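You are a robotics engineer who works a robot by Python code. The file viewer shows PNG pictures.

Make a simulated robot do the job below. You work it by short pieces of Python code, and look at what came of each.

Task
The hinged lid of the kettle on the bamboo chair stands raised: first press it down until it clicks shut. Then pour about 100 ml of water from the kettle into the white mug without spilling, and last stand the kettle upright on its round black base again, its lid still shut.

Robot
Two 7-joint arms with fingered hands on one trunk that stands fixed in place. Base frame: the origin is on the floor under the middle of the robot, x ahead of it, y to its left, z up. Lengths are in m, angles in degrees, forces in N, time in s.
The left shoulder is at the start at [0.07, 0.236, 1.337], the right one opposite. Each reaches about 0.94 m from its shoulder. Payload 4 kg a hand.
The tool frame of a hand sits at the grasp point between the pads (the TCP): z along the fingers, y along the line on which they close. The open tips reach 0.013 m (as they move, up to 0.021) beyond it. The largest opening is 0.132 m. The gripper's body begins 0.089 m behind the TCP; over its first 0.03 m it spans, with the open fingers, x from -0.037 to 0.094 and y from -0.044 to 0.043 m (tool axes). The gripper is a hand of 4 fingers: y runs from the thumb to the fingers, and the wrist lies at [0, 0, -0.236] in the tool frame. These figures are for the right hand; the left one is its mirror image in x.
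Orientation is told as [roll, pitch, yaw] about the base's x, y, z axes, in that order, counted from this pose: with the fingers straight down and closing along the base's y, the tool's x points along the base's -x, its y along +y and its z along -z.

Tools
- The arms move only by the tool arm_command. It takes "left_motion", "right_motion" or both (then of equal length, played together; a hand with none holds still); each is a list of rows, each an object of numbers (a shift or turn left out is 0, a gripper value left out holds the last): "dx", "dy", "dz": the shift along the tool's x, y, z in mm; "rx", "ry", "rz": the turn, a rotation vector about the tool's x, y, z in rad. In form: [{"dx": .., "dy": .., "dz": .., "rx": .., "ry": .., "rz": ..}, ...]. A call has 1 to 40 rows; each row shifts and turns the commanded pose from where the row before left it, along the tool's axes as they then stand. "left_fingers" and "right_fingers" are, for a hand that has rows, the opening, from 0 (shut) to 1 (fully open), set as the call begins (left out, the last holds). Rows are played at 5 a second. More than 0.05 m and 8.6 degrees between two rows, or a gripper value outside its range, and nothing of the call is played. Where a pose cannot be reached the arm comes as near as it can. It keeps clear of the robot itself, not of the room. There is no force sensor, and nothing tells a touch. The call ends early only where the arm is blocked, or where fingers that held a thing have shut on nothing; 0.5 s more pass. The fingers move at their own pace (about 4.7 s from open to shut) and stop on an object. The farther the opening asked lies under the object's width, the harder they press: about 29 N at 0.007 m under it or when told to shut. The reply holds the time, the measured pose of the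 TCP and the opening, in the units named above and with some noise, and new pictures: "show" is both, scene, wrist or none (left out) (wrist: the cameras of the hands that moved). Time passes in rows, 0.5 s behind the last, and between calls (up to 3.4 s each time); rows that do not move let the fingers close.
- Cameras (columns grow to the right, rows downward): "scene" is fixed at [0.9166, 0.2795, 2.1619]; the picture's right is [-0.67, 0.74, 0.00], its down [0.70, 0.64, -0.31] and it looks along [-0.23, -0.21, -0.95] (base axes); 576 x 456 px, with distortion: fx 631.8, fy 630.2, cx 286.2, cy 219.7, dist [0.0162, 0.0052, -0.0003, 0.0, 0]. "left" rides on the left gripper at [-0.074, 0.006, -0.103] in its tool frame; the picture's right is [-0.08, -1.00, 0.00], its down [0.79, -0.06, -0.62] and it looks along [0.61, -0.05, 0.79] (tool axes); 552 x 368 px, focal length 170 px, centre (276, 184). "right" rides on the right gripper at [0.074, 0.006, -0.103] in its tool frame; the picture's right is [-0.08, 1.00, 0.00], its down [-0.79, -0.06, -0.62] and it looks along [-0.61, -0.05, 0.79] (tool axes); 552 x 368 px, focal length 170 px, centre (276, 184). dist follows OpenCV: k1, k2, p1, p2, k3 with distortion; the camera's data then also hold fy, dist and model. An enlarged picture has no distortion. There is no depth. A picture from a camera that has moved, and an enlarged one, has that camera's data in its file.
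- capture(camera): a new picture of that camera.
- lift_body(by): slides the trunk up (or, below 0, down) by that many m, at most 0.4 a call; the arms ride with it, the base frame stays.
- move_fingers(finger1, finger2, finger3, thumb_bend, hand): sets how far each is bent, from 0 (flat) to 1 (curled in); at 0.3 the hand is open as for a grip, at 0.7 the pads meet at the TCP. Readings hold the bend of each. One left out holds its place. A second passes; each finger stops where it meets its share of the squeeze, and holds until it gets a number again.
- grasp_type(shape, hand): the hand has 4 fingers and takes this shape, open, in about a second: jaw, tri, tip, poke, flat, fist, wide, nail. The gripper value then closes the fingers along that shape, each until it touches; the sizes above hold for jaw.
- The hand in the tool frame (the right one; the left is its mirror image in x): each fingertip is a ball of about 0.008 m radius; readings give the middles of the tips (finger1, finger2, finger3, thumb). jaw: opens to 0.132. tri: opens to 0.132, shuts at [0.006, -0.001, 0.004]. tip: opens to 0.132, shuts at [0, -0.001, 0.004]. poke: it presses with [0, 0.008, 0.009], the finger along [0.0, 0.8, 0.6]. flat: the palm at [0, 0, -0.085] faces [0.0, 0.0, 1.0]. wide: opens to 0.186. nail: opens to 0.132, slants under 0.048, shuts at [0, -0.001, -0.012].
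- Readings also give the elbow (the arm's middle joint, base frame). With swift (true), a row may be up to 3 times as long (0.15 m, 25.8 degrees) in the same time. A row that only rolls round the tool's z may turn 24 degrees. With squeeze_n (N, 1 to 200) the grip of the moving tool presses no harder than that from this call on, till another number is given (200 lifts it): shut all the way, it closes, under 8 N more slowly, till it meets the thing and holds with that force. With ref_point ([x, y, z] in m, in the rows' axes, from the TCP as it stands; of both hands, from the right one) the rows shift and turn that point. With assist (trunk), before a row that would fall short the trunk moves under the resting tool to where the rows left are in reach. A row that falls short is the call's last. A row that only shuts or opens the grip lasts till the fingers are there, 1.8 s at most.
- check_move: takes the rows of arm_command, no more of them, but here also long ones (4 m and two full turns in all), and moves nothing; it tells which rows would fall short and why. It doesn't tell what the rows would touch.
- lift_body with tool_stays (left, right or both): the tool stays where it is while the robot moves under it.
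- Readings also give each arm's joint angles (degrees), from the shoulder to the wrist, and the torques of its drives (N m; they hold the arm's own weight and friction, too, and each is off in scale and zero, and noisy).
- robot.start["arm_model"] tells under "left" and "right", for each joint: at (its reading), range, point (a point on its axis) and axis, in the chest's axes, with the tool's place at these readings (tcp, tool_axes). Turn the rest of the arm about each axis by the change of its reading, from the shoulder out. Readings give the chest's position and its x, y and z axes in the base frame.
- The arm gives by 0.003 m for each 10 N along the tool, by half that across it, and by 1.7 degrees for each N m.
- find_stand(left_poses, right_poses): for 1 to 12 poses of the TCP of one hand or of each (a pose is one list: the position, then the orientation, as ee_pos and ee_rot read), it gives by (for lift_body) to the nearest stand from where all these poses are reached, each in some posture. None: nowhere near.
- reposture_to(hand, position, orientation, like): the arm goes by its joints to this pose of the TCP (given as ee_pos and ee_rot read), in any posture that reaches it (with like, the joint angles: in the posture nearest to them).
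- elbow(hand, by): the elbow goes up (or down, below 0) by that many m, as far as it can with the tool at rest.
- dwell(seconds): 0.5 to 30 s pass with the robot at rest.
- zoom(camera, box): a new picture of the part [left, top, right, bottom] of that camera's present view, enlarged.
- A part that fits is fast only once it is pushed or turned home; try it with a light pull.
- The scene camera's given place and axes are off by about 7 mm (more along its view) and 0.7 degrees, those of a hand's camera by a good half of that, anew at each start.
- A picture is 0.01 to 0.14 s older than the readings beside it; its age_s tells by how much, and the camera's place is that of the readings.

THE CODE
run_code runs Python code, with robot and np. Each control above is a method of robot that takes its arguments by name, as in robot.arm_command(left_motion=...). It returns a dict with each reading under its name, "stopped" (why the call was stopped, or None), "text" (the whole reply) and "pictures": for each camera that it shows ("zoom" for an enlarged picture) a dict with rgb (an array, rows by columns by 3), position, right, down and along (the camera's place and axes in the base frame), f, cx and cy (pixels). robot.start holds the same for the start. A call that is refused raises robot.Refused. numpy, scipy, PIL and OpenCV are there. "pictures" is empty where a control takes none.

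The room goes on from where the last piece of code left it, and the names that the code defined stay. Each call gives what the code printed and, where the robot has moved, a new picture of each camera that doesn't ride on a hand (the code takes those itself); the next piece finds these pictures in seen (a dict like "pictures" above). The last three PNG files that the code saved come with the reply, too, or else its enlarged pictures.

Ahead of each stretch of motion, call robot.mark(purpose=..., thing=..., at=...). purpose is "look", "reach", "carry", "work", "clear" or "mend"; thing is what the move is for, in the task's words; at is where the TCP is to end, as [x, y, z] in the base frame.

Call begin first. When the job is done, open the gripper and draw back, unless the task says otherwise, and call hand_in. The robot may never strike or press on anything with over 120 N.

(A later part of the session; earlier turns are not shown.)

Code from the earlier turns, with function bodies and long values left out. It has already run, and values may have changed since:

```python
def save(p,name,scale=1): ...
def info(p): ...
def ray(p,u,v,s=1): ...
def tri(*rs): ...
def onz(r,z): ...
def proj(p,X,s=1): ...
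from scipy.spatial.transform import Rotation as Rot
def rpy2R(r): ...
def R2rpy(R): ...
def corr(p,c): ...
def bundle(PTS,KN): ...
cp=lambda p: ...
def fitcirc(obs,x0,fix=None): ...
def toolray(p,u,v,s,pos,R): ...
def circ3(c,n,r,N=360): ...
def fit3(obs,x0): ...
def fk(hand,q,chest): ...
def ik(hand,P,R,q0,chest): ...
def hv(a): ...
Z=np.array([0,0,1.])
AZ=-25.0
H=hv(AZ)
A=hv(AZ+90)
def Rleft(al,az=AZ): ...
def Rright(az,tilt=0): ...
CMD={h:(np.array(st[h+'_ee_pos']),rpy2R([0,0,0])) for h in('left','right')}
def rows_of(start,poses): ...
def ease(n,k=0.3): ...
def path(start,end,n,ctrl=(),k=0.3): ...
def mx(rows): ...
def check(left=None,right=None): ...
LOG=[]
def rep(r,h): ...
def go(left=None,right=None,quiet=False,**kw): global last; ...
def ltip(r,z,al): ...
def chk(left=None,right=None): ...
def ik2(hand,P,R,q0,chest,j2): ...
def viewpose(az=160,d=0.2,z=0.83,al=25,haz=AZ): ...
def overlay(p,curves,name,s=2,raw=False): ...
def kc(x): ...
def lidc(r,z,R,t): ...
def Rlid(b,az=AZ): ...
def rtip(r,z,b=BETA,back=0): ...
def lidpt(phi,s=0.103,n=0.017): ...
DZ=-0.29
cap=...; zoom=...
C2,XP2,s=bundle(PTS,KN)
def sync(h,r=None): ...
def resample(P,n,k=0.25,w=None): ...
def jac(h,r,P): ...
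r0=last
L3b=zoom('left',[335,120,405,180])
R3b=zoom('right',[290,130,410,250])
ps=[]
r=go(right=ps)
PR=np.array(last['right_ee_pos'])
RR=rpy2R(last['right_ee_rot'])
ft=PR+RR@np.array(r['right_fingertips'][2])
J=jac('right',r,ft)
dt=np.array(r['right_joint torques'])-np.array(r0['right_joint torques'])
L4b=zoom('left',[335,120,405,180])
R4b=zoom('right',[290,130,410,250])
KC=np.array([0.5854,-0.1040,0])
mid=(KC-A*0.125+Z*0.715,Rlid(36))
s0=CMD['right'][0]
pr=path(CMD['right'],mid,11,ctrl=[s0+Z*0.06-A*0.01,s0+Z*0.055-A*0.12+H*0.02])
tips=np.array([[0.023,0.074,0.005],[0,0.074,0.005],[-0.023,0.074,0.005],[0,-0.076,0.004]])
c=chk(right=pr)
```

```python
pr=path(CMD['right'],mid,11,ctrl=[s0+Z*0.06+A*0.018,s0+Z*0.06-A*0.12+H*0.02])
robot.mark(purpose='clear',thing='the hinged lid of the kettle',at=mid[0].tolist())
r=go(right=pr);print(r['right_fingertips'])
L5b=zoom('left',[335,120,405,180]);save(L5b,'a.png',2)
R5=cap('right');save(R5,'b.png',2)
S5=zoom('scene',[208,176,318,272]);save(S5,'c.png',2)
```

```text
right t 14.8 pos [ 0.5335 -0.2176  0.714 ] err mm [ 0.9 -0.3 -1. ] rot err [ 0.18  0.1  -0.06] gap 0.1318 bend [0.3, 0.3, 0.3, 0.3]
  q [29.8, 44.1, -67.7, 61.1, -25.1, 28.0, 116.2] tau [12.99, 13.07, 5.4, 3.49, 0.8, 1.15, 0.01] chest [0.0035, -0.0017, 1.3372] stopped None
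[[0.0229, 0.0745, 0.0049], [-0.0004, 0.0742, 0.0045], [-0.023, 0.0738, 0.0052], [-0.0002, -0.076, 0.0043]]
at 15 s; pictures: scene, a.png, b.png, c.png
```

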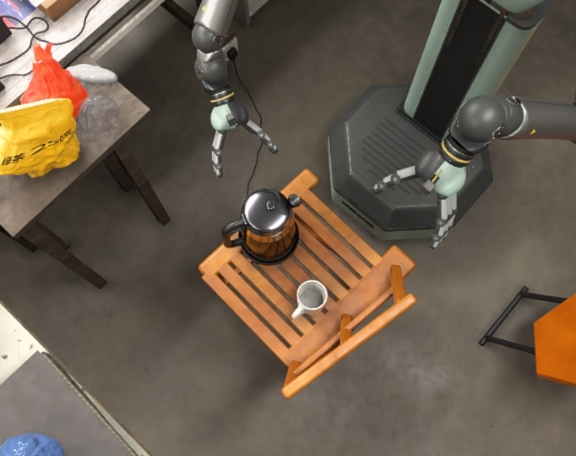

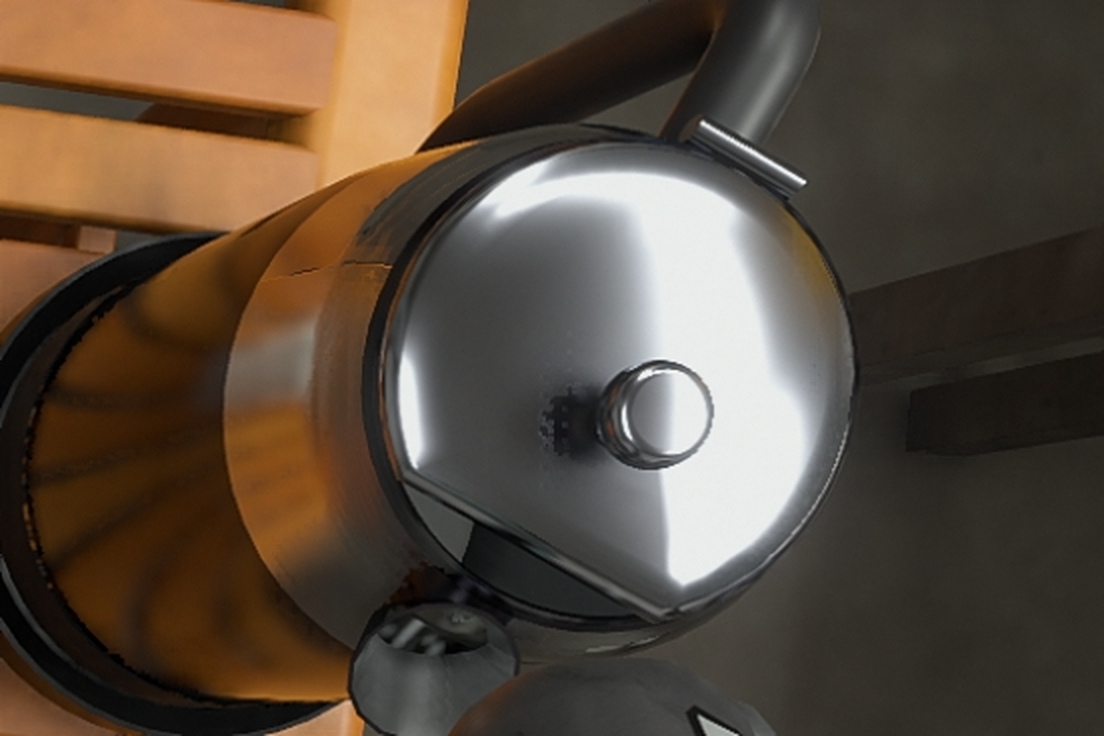

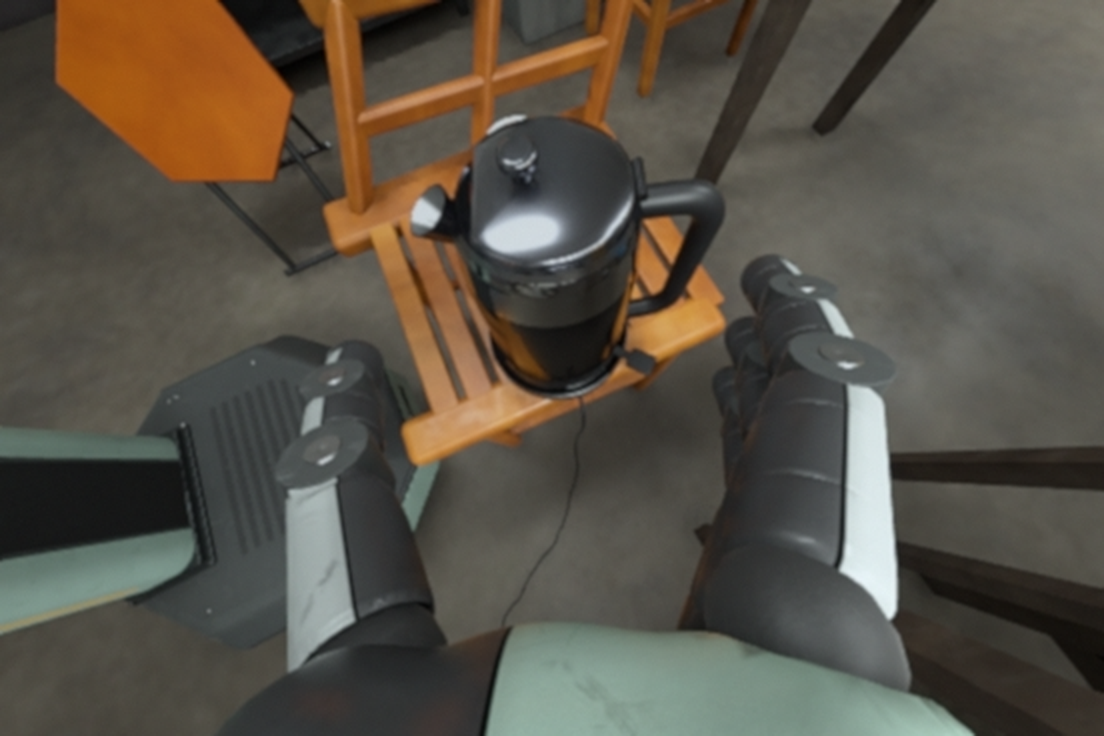

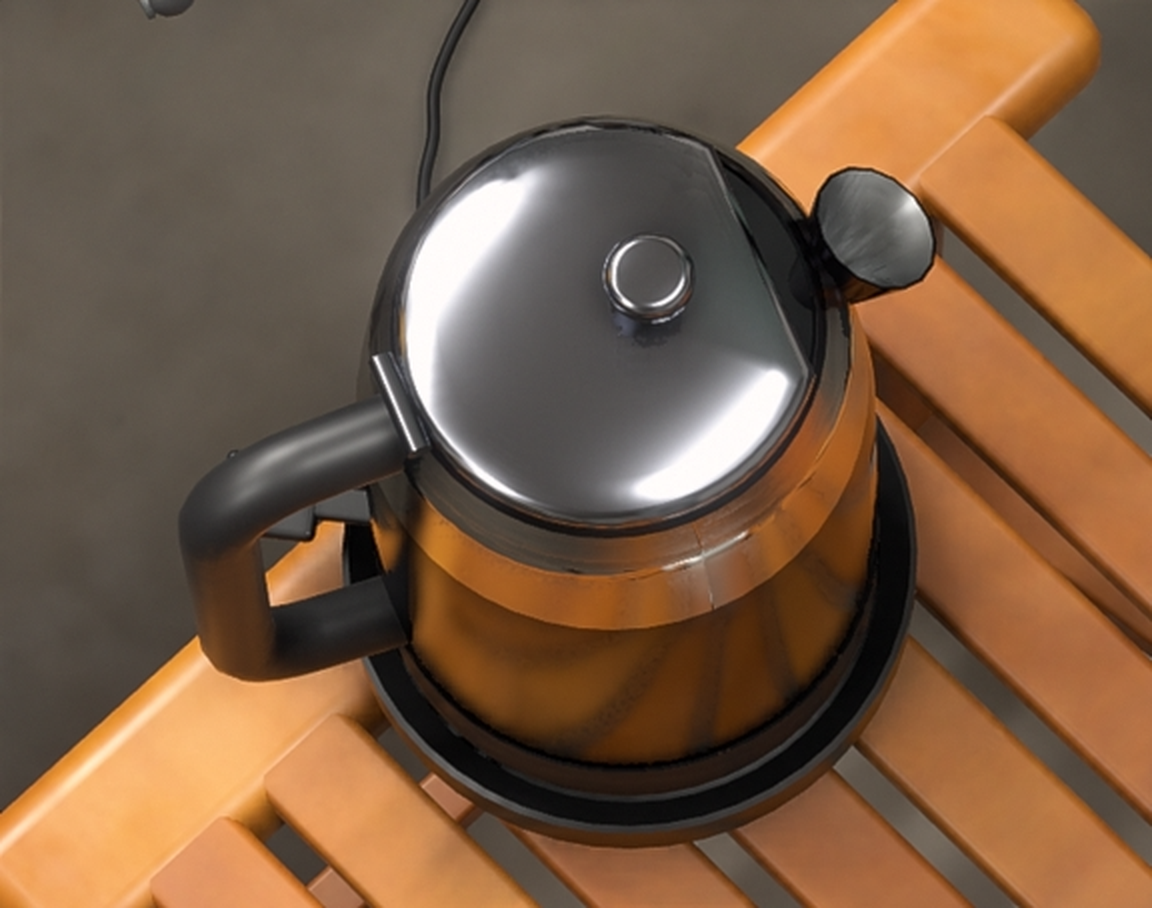

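```python
R5a=zoom('right',[195,50,375,210]);save(R5a,'a.png',2)
robot.mark(purpose='reach',thing='the kettle',at=mid[0].tolist())
r=robot.lift_body(by=DZ,tool_stays='right');last=r;LOG.append(r)
rep(r,'right');sync('left');rep(r,'left');print(r['right_elbow'],r['left_elbow'])
L6=cap('left');save(L6,'b.png',2)
R6a=zoom('right',[240,140,340,210]);save(R6a,'c.png',2)
```

```text
right t 19.5 pos [ 0.535  -0.2182  0.7151] err mm [ 2.4 -0.9  0.1] rot err [ 0.1 -0.  -0. ] gap 0.1318 bend [0.3, 0.3, 0.3, 0.3]
  q [38.4, 72.1, -53.0, 108.9, -38.3, 15.0, 144.5] tau [12.42, 15.15, 7.16, 3.68, 1.5, 0.8, -0.02] chest [0.0033, -0.0013, 1.0463] stopped None
left t 19.5 pos [0.486  0.1932 0.7232] err mm [0. 0. 0.] rot err [ 0.22 -0.1   0.16] gap 0.1315 bend [0.3, 0.3, 0.3, 0.3]
  q [-1.7, 19.5, -20.5, 138.7, 17.0, -97.0, 101.1] tau [6.06, 1.79, 2.4, 6.89, 0.17, 0.58, -0.11] chest [0.0033, -0.0013, 1.0463] stopped None
[0.1647, -0.5585, 0.9545] [0.0902, 0.3409, 0.7118]
at 20 s; pictures: scene, a.png, b.png, c.png
```

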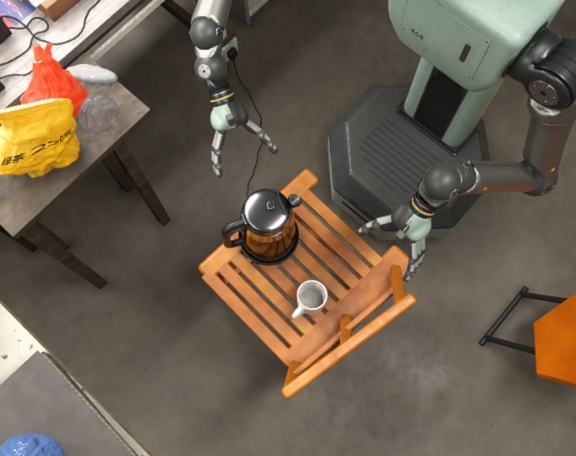

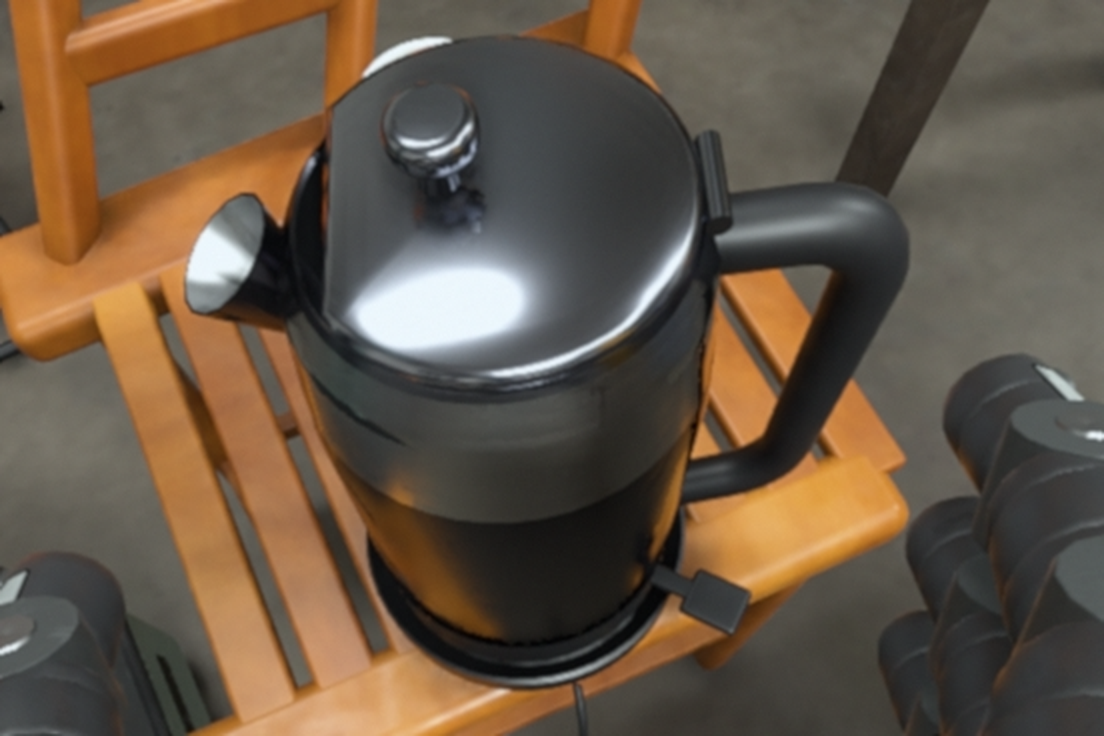

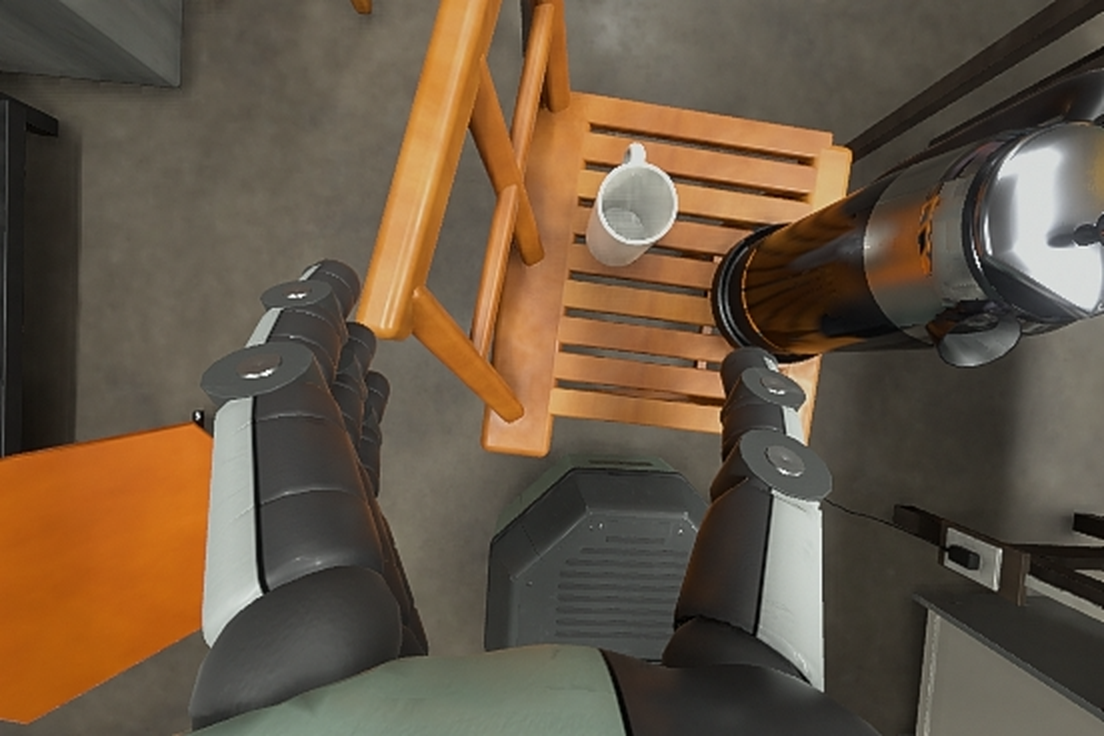

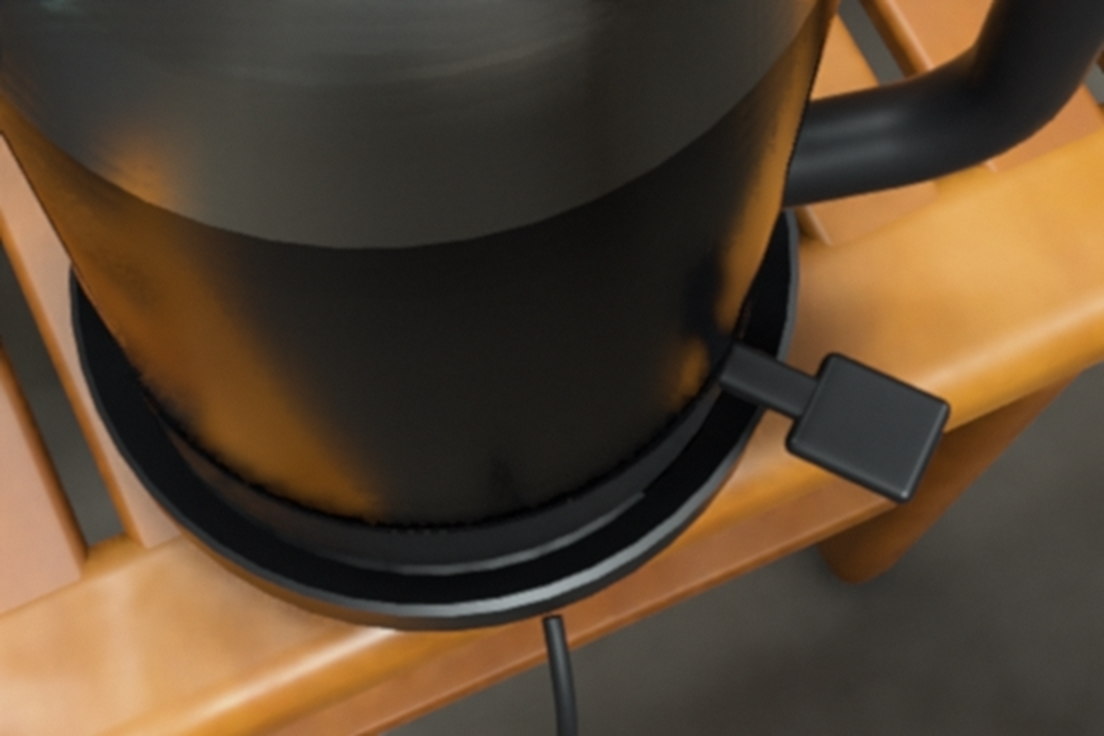

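```python
sync('right')
ZG=0.580;ZC=0.012
G=(KC-A*ZC+Z*ZG,Rright(AZ))
s0=CMD['right'][0]
n=15;S=ease(n,0.35)
pr=[]
for (P,_),s_ in zip(path(CMD['right'],G,n,ctrl=[KC-A*0.135+Z*0.60,KC-A*0.12+Z*ZG],k=0.35),S):
    u=min(s_/0.8,1);pr.append((P,Rlid(36*(1-u)**1.5)))
for P,R in pr: print(kc(P),kc(P+R@np.array([-0.03,0,-0.085])),kc(P+R@np.array([-0.023,0.067,-0.056])))
c=chk(right=pr);print(c,mx(rows_of(CMD['right'],pr)))
full=pr+[(G[0]+Z*0.05,G[1]),(np.array([0.66,-0.04,0.64]),Rright(-45,30)),(np.array([0.695,0.02,0.61]),Rright(-55,65)),(np.array([0.69,0.035,0.63]),Rright(-55,90))]
c2=chk(right=full);print(c2)
if 'short' not in c+c2:
    robot.mark(purpose='reach',thing='the kettle',at=G[0].tolist())
    r=robot.grasp_type(shape='wide',hand='right');last=r;print(r['right_fingertips'],r['right_bend'],r['right_finger_gap'],r['right_ee_pos'])
    r=go(right=pr)
    R7=cap('right');save(R7,'a.png',2)
    S7=zoom('scene',[190,140,330,280]);save(S7,'b.png',2)
    L7=zoom('left',[340,30,552,200]);save(L7,'c.png',2)
```

```text
[ 0.0025 -0.1252  0.7106] [ 0.0025 -0.212   0.7349] [ 0.0695 -0.1842  0.7239]
[ 0.0022 -0.1262  0.6979] [ 0.0022 -0.214   0.7183] [ 0.0692 -0.1858  0.7086]
[ 0.0018 -0.1272  0.6797] [ 0.0018 -0.2162  0.6942] [ 0.0688 -0.1874  0.6864]
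[ 0.0014 -0.1274  0.6593] [ 0.0014 -0.2173  0.6664] [ 0.0684 -0.1879  0.661 ]
[ 0.001  -0.126   0.6398] [ 0.001  -0.2162  0.6391] [ 0.068  -0.1865  0.6363]
[ 0.0007 -0.1225  0.6232] [ 0.0007 -0.2123  0.6153] [ 0.0677 -0.1825  0.6149]
[ 0.0004 -0.1167  0.6099] [ 0.0004 -0.2056  0.5954] [ 0.0674 -0.1758  0.5972]
[ 0.0002 -0.1081  0.5995] [ 0.0002 -0.1959  0.5793] [ 0.0672 -0.1663  0.583 ]
[ 0.0001 -0.0966  0.5917] [ 0.0001 -0.1832  0.5668] [ 0.0671 -0.1538  0.5721]
[ 0.0001 -0.0818  0.5862] [ 0.0001 -0.1673  0.5578] [ 0.0671 -0.1382  0.5643]
[ 0.     -0.0639  0.5827] [ 0.     -0.1489  0.5527] [ 0.067  -0.1199  0.5597]
[ 0.     -0.0451  0.5809] [ 0.     -0.1301  0.5509] [ 0.067  -0.1011  0.5579]
[ 0.     -0.0281  0.5802] [ 0.     -0.1131  0.5502] [ 0.067  -0.0841  0.5572]
[ 0.     -0.0163  0.58  ] [ 0.     -0.1013  0.55  ] [ 0.067  -0.0723  0.557 ]
[ 0.    -0.012  0.58 ] [-0.    -0.097  0.55 ] [ 0.067 -0.068  0.557]
every row is in reach (np.float64(20.42179204252148), np.float64(4.939802150376747))
every row is in reach
[[0.0229, 0.1024, -0.0121], [0.0001, 0.1015, -0.012], [-0.0225, 0.0991, -0.011], [0.0003, -0.1014, -0.0148]] [0.03, 0.03, 0.05, 0.0] 0.1842 [0.535, -0.2183, 0.7147]
right t 23.9 pos [ 0.5805 -0.1141  0.5793] err mm [ 0.2  0.8 -0.7] rot err [ 0.3   0.04 -0.2 ] gap 0.1847 bend [0.02, 0.02, 0.05, 0.0]
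  q [25.3, 38.3, -57.4, 65.0, -10.9, 49.6, 123.1] tau [13.98, 9.24, 4.23, 4.32, 0.9, 1.47, 0.01] chest [0.0034, -0.0008, 1.0465] stopped None
at 24 s; pictures: scene, a.png, b.png, c.png
```

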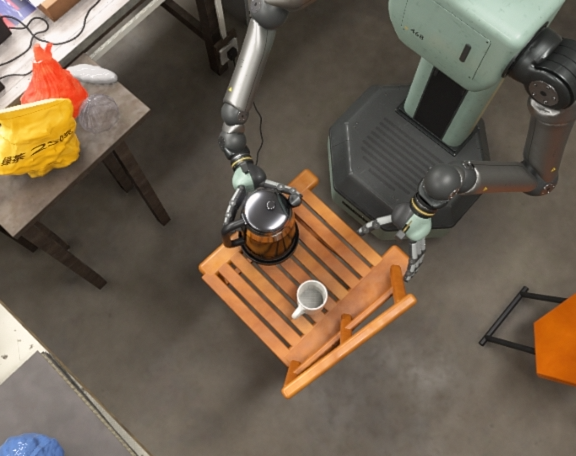

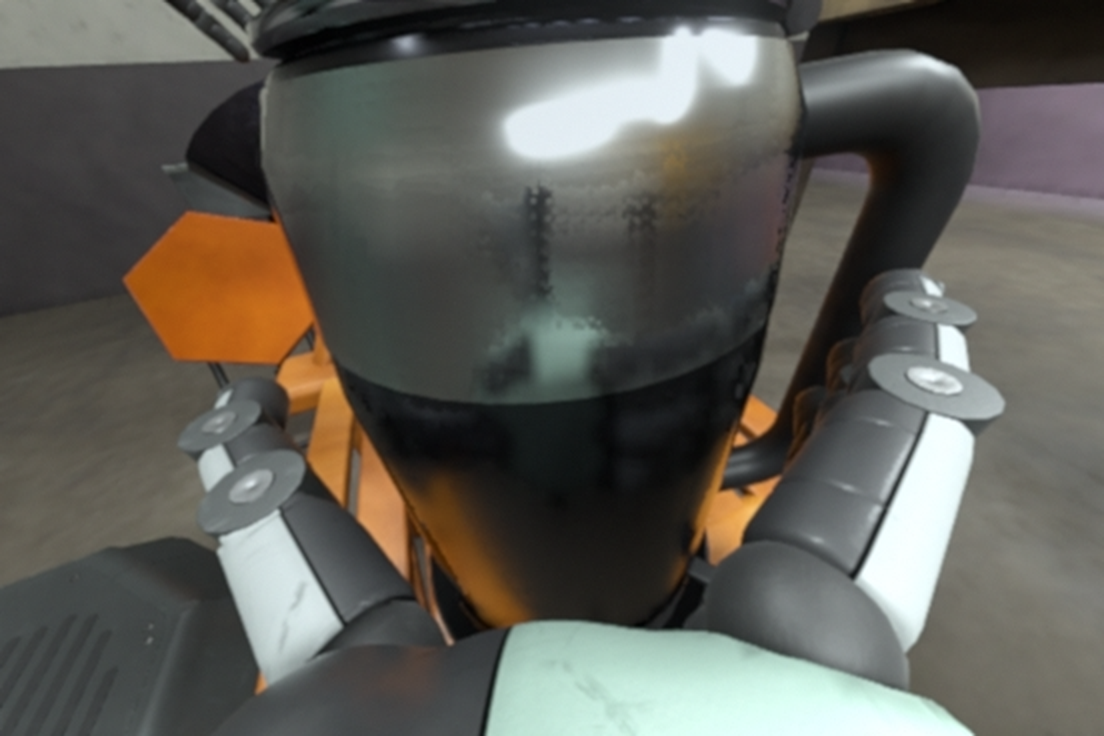

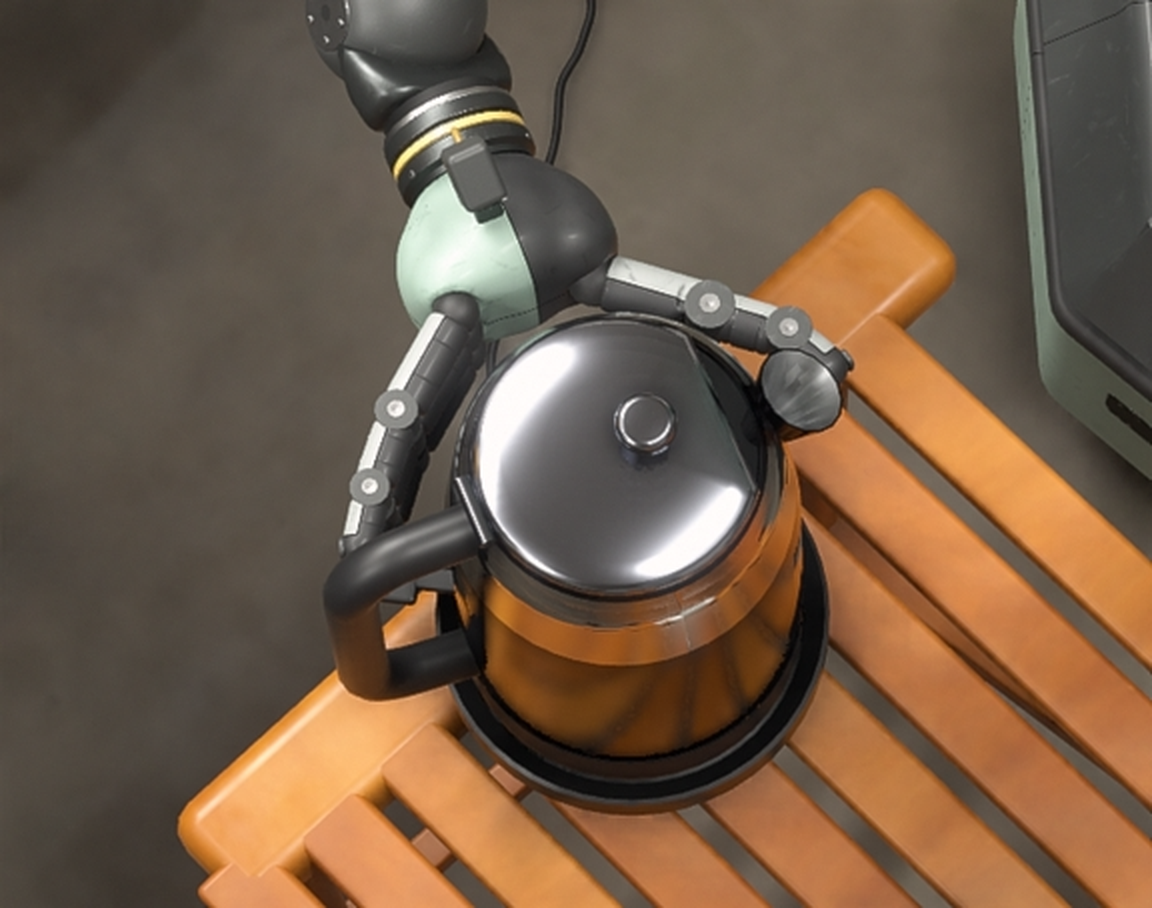

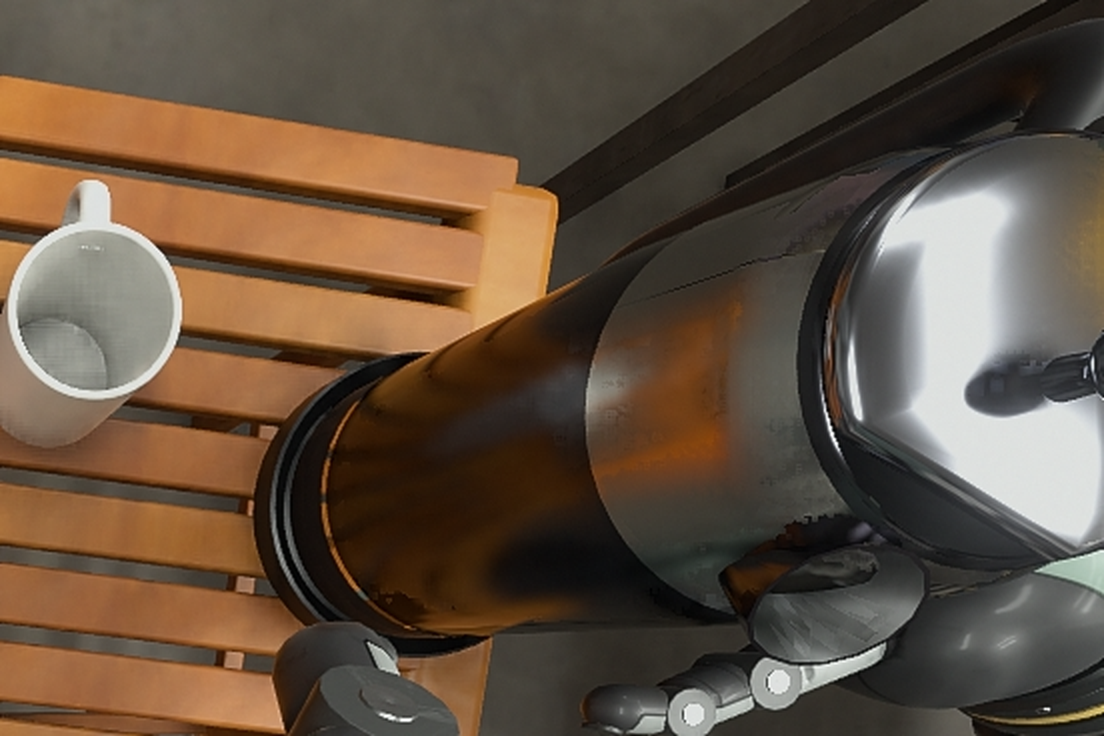

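```python
R7a=zoom('right',[85,0,265,120]);save(R7a,'a.png',2)
R7b=zoom('right',[255,0,435,120]);save(R7b,'b.png',2)
overlay(R7,[circ3(KC+Z*0.616,Z,0.0696,120),circ3(KC+Z*0.666,Z,0.057,120),circ3(KC+Z*0.4696,Z,0.0717,120),circ3(KC+Z*0.58,Z,0.0703,120)],'c.png')
PR=np.array(last['right_ee_pos']);RR=rpy2R(last['right_ee_rot'])
x,e=fitcirc([(R7,[(340,368),(400,390),(460,402),(520,405),(600,396),(680,372),(755,332)])],[0.585,-0.104,0.616,0.0696],{3:0.0696});print(x,e,RR.T@(x[:3]-PR))
```

```text
[ 0.5844 -0.1066  0.6123  0.0696] 0.3 [0.033  0.0005 0.0084]
at 24 s; pictures: a.png, b.png, c.png
```

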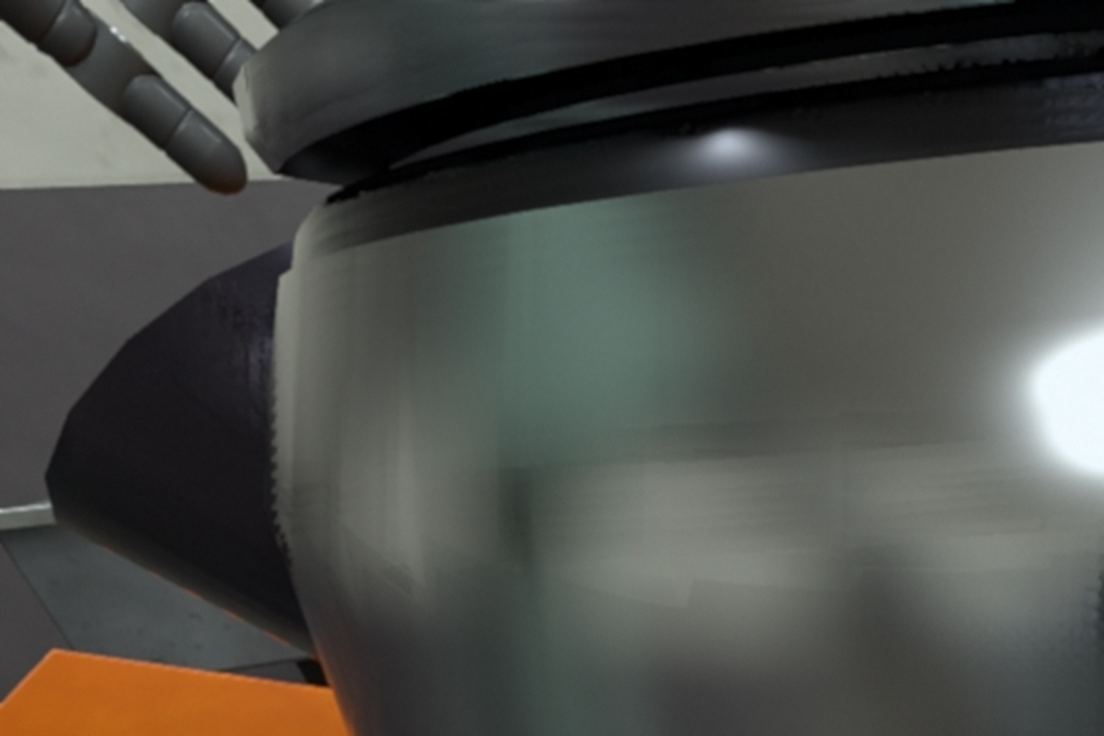

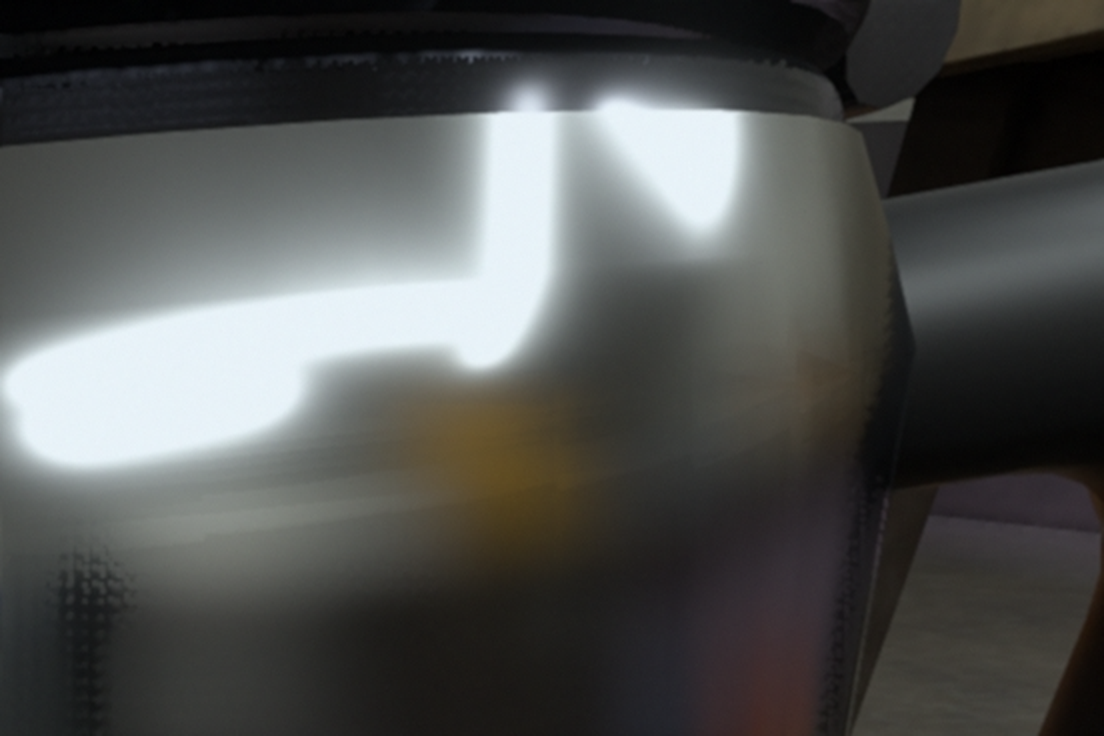

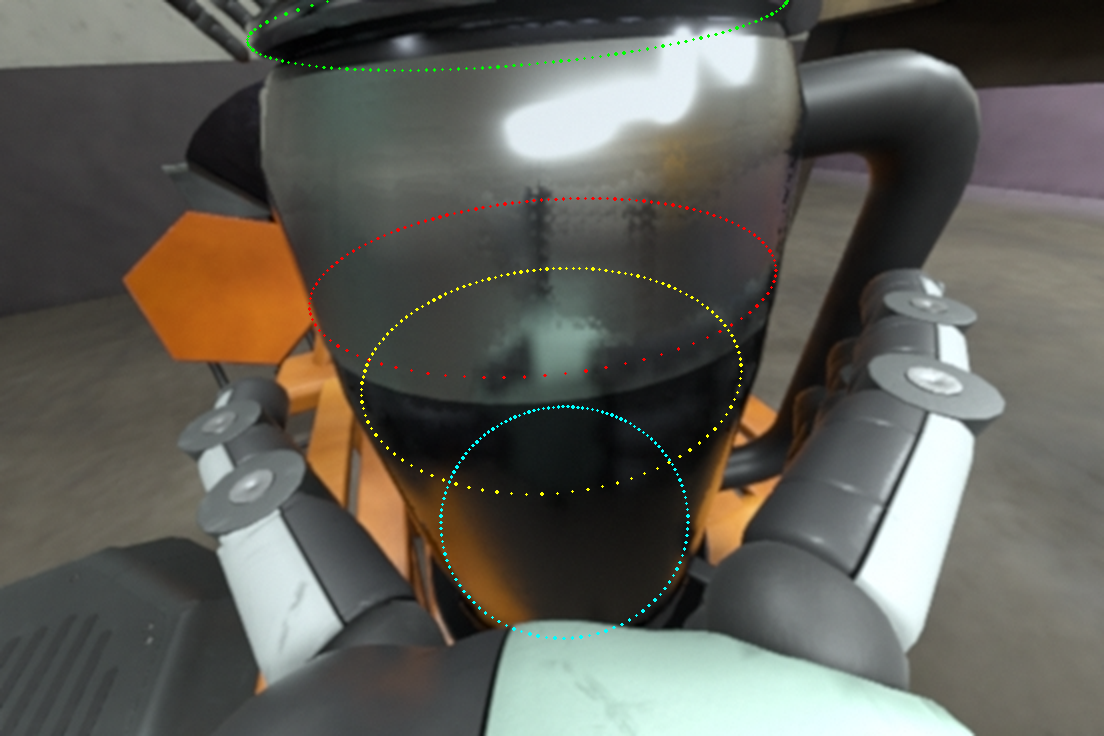

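```python
robot.mark(purpose='reach',thing='the kettle',at=G[0].tolist())
rg0=last
r=go(right=[CMD['right']]*3,right_fingers=0.0);print(r['right_fingertips']);print(r['text'][-300:])
R8=cap('right');save(R8,'a.png',2)
S8=zoom('scene',[190,140,330,280]);save(S8,'b.png',2)
L8=zoom('left',[340,30,552,200]);save(L8,'c.png',2)
```

```text
right t 27.0 pos [ 0.5797 -0.1162  0.579 ] err mm [-0.6 -1.3 -1. ] rot err [ 0.4  -0.02 -0.2 ] gap 0.1318 bend [0.3, 0.28, 0.28, 0.31]
  q [25.2, 38.4, -57.4, 65.2, -10.9, 49.6, 123.2] tau [14.38, 8.47, 4.35, 5.15, 1.33, 0.74, 0.0] chest [0.003, -0.001, 1.0465] stopped None
[[0.0232, 0.0739, 0.0057], [0.0, 0.0759, 0.0036], [-0.0234, 0.076, 0.0047], [0.0001, -0.0761, 0.003]]
5, 5.15, 1.33, 0.74, 0.0]
right_elbow: [0.2096, -0.4324, 0.7934]
right joints allow a turn about the tool's z of: [100.0, -360.0]
trunk travel left (down, up): [-0.526, 0.414]
chest position: [0.003, -0.001, 1.0465]
chest axes: [[1.0, -0.0001, -0.0021], [0.0001, 1.0, 0.0007], [0.0021, -0.0007, 1.0]]
at 27 s; pictures: scene, a.png, b.png, c.png
```

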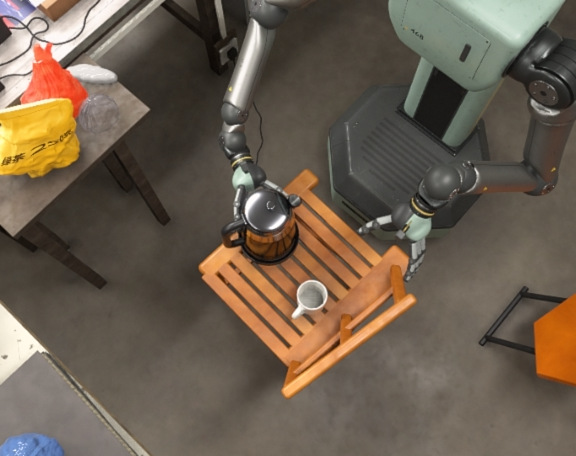

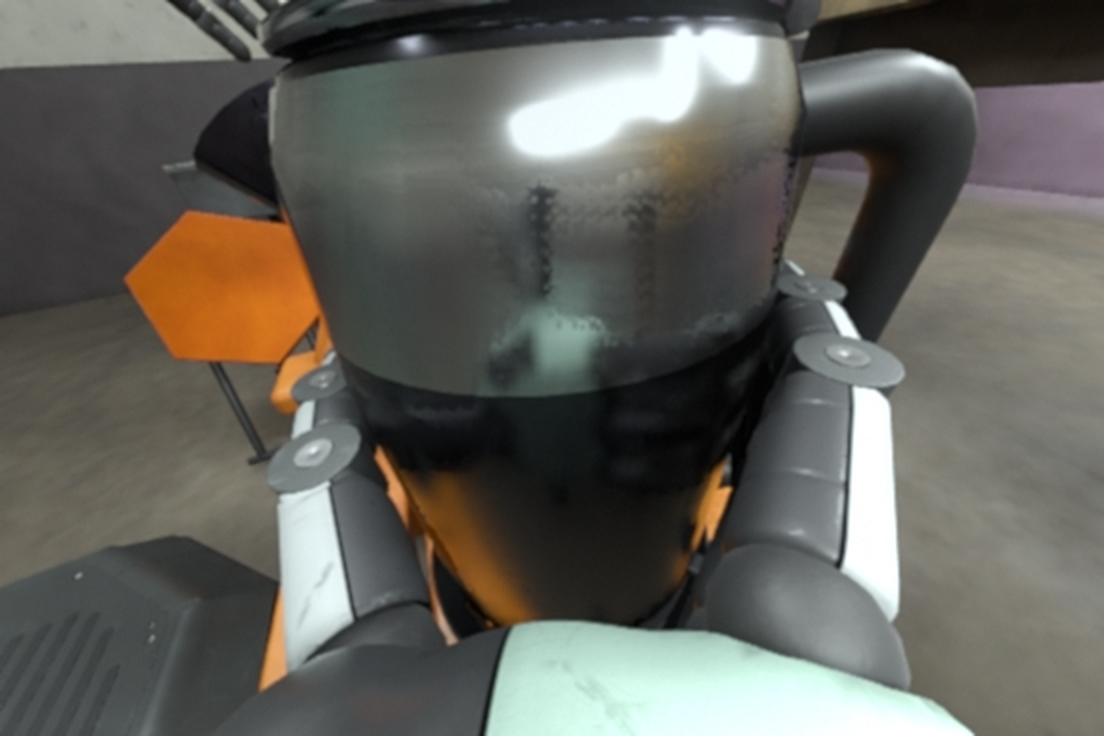

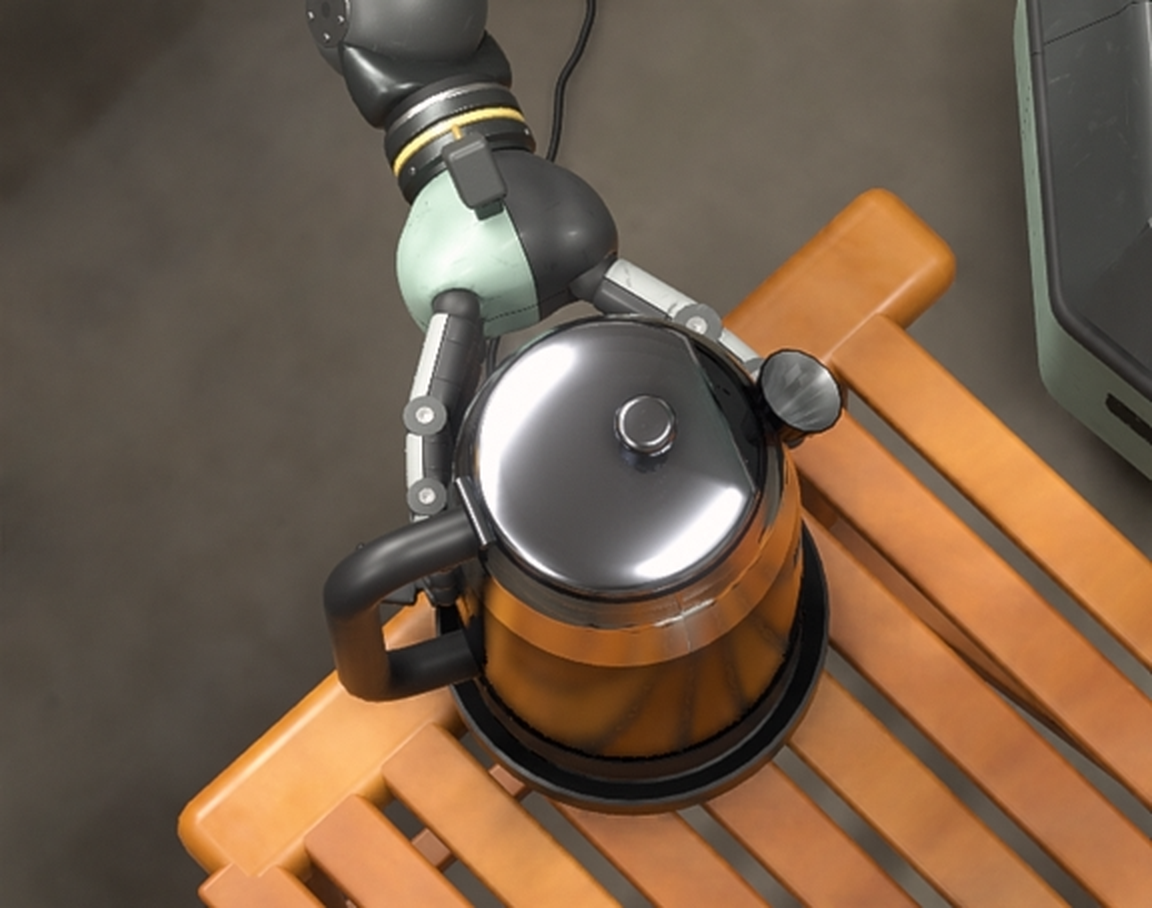

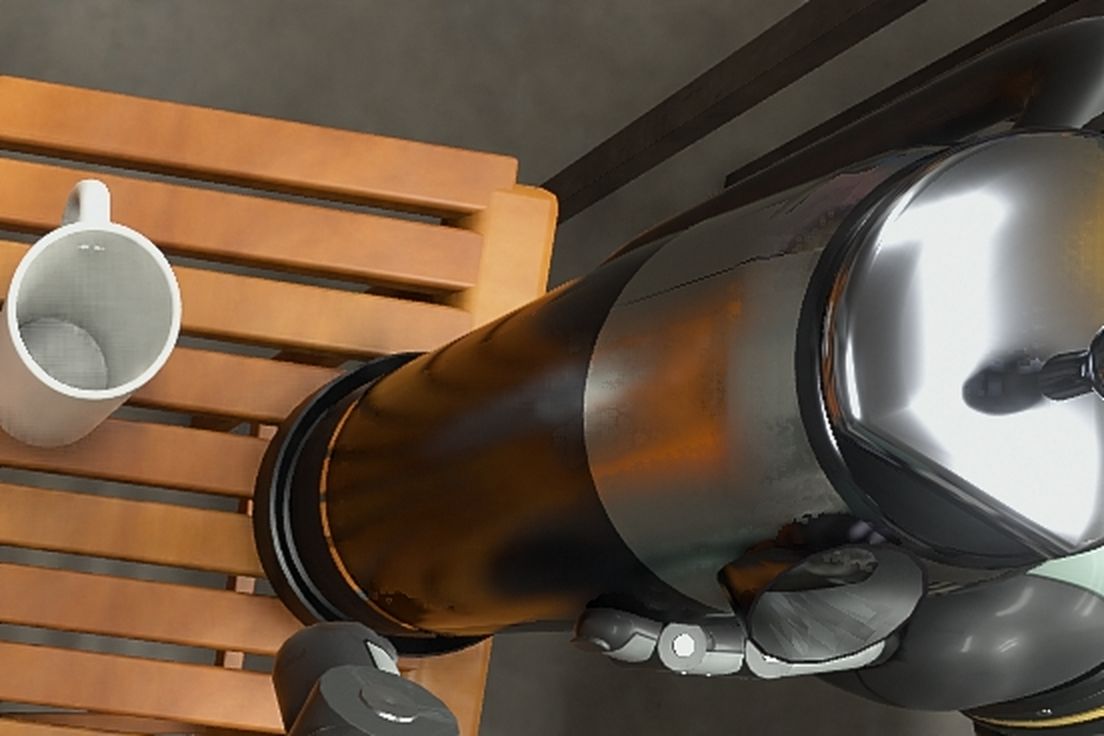

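```python
rg1=last;GM=(np.array(last['right_ee_pos']),rpy2R(last['right_ee_rot']))
R8z=zoom('right',[80,0,500,320])
up=(G[0]+Z*0.018-A*0.0015,G[1])
robot.mark(purpose='carry',thing='the kettle',at=up[0].tolist())
r=go(right=path(CMD['right'],up,5,k=0.4));print(r['right_fingertips'])
PR=np.array(last['right_ee_pos']);RR=rpy2R(last['right_ee_rot'])
J=jac('right',r,PR+A*0.013);dt=np.array(r['right_joint torques'])-np.array(rg0['right_joint torques']);print(dt,np.linalg.lstsq(J[:,:3],dt,rcond=None)[0],dt/J[:,2])
R9=cap('right');save(R9,'a.png',2)
S9=zoom('scene',[190,140,330,280]);save(S9,'b.png',2)
L9=zoom('left',[340,30,552,200]);save(L9,'c.png',2)
```

```text
right t 29.1 pos [ 0.5801 -0.1155  0.5976] err mm [ 0.4  0.7 -0.4] rot err [ 0.1  -0.2   0.01] gap 0.1301 bend [0.32, 0.31, 0.31, 0.31]
  q [25.3, 41.4, -58.2, 70.6, -8.4, 46.8, 126.5] tau [21.22, 8.9, 8.98, 7.97, 3.38, 4.99, -0.04] chest [0.0035, -0.0007, 1.0467] stopped None
[[0.0229, 0.0699, 0.0069], [-0.0001, 0.0725, 0.006], [-0.0225, 0.0727, 0.0044], [-0.0002, -0.0751, 0.0035]]
[ 7.24 -0.34  4.75  3.65  2.48  3.52 -0.05] [-0.8451 -2.3266 13.8487] [  14.0835    2.8768   12.4339   10.0941   16.5971   17.6331 2253.5523]
at 29 s; pictures: scene, a.png, b.png, c.png
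```

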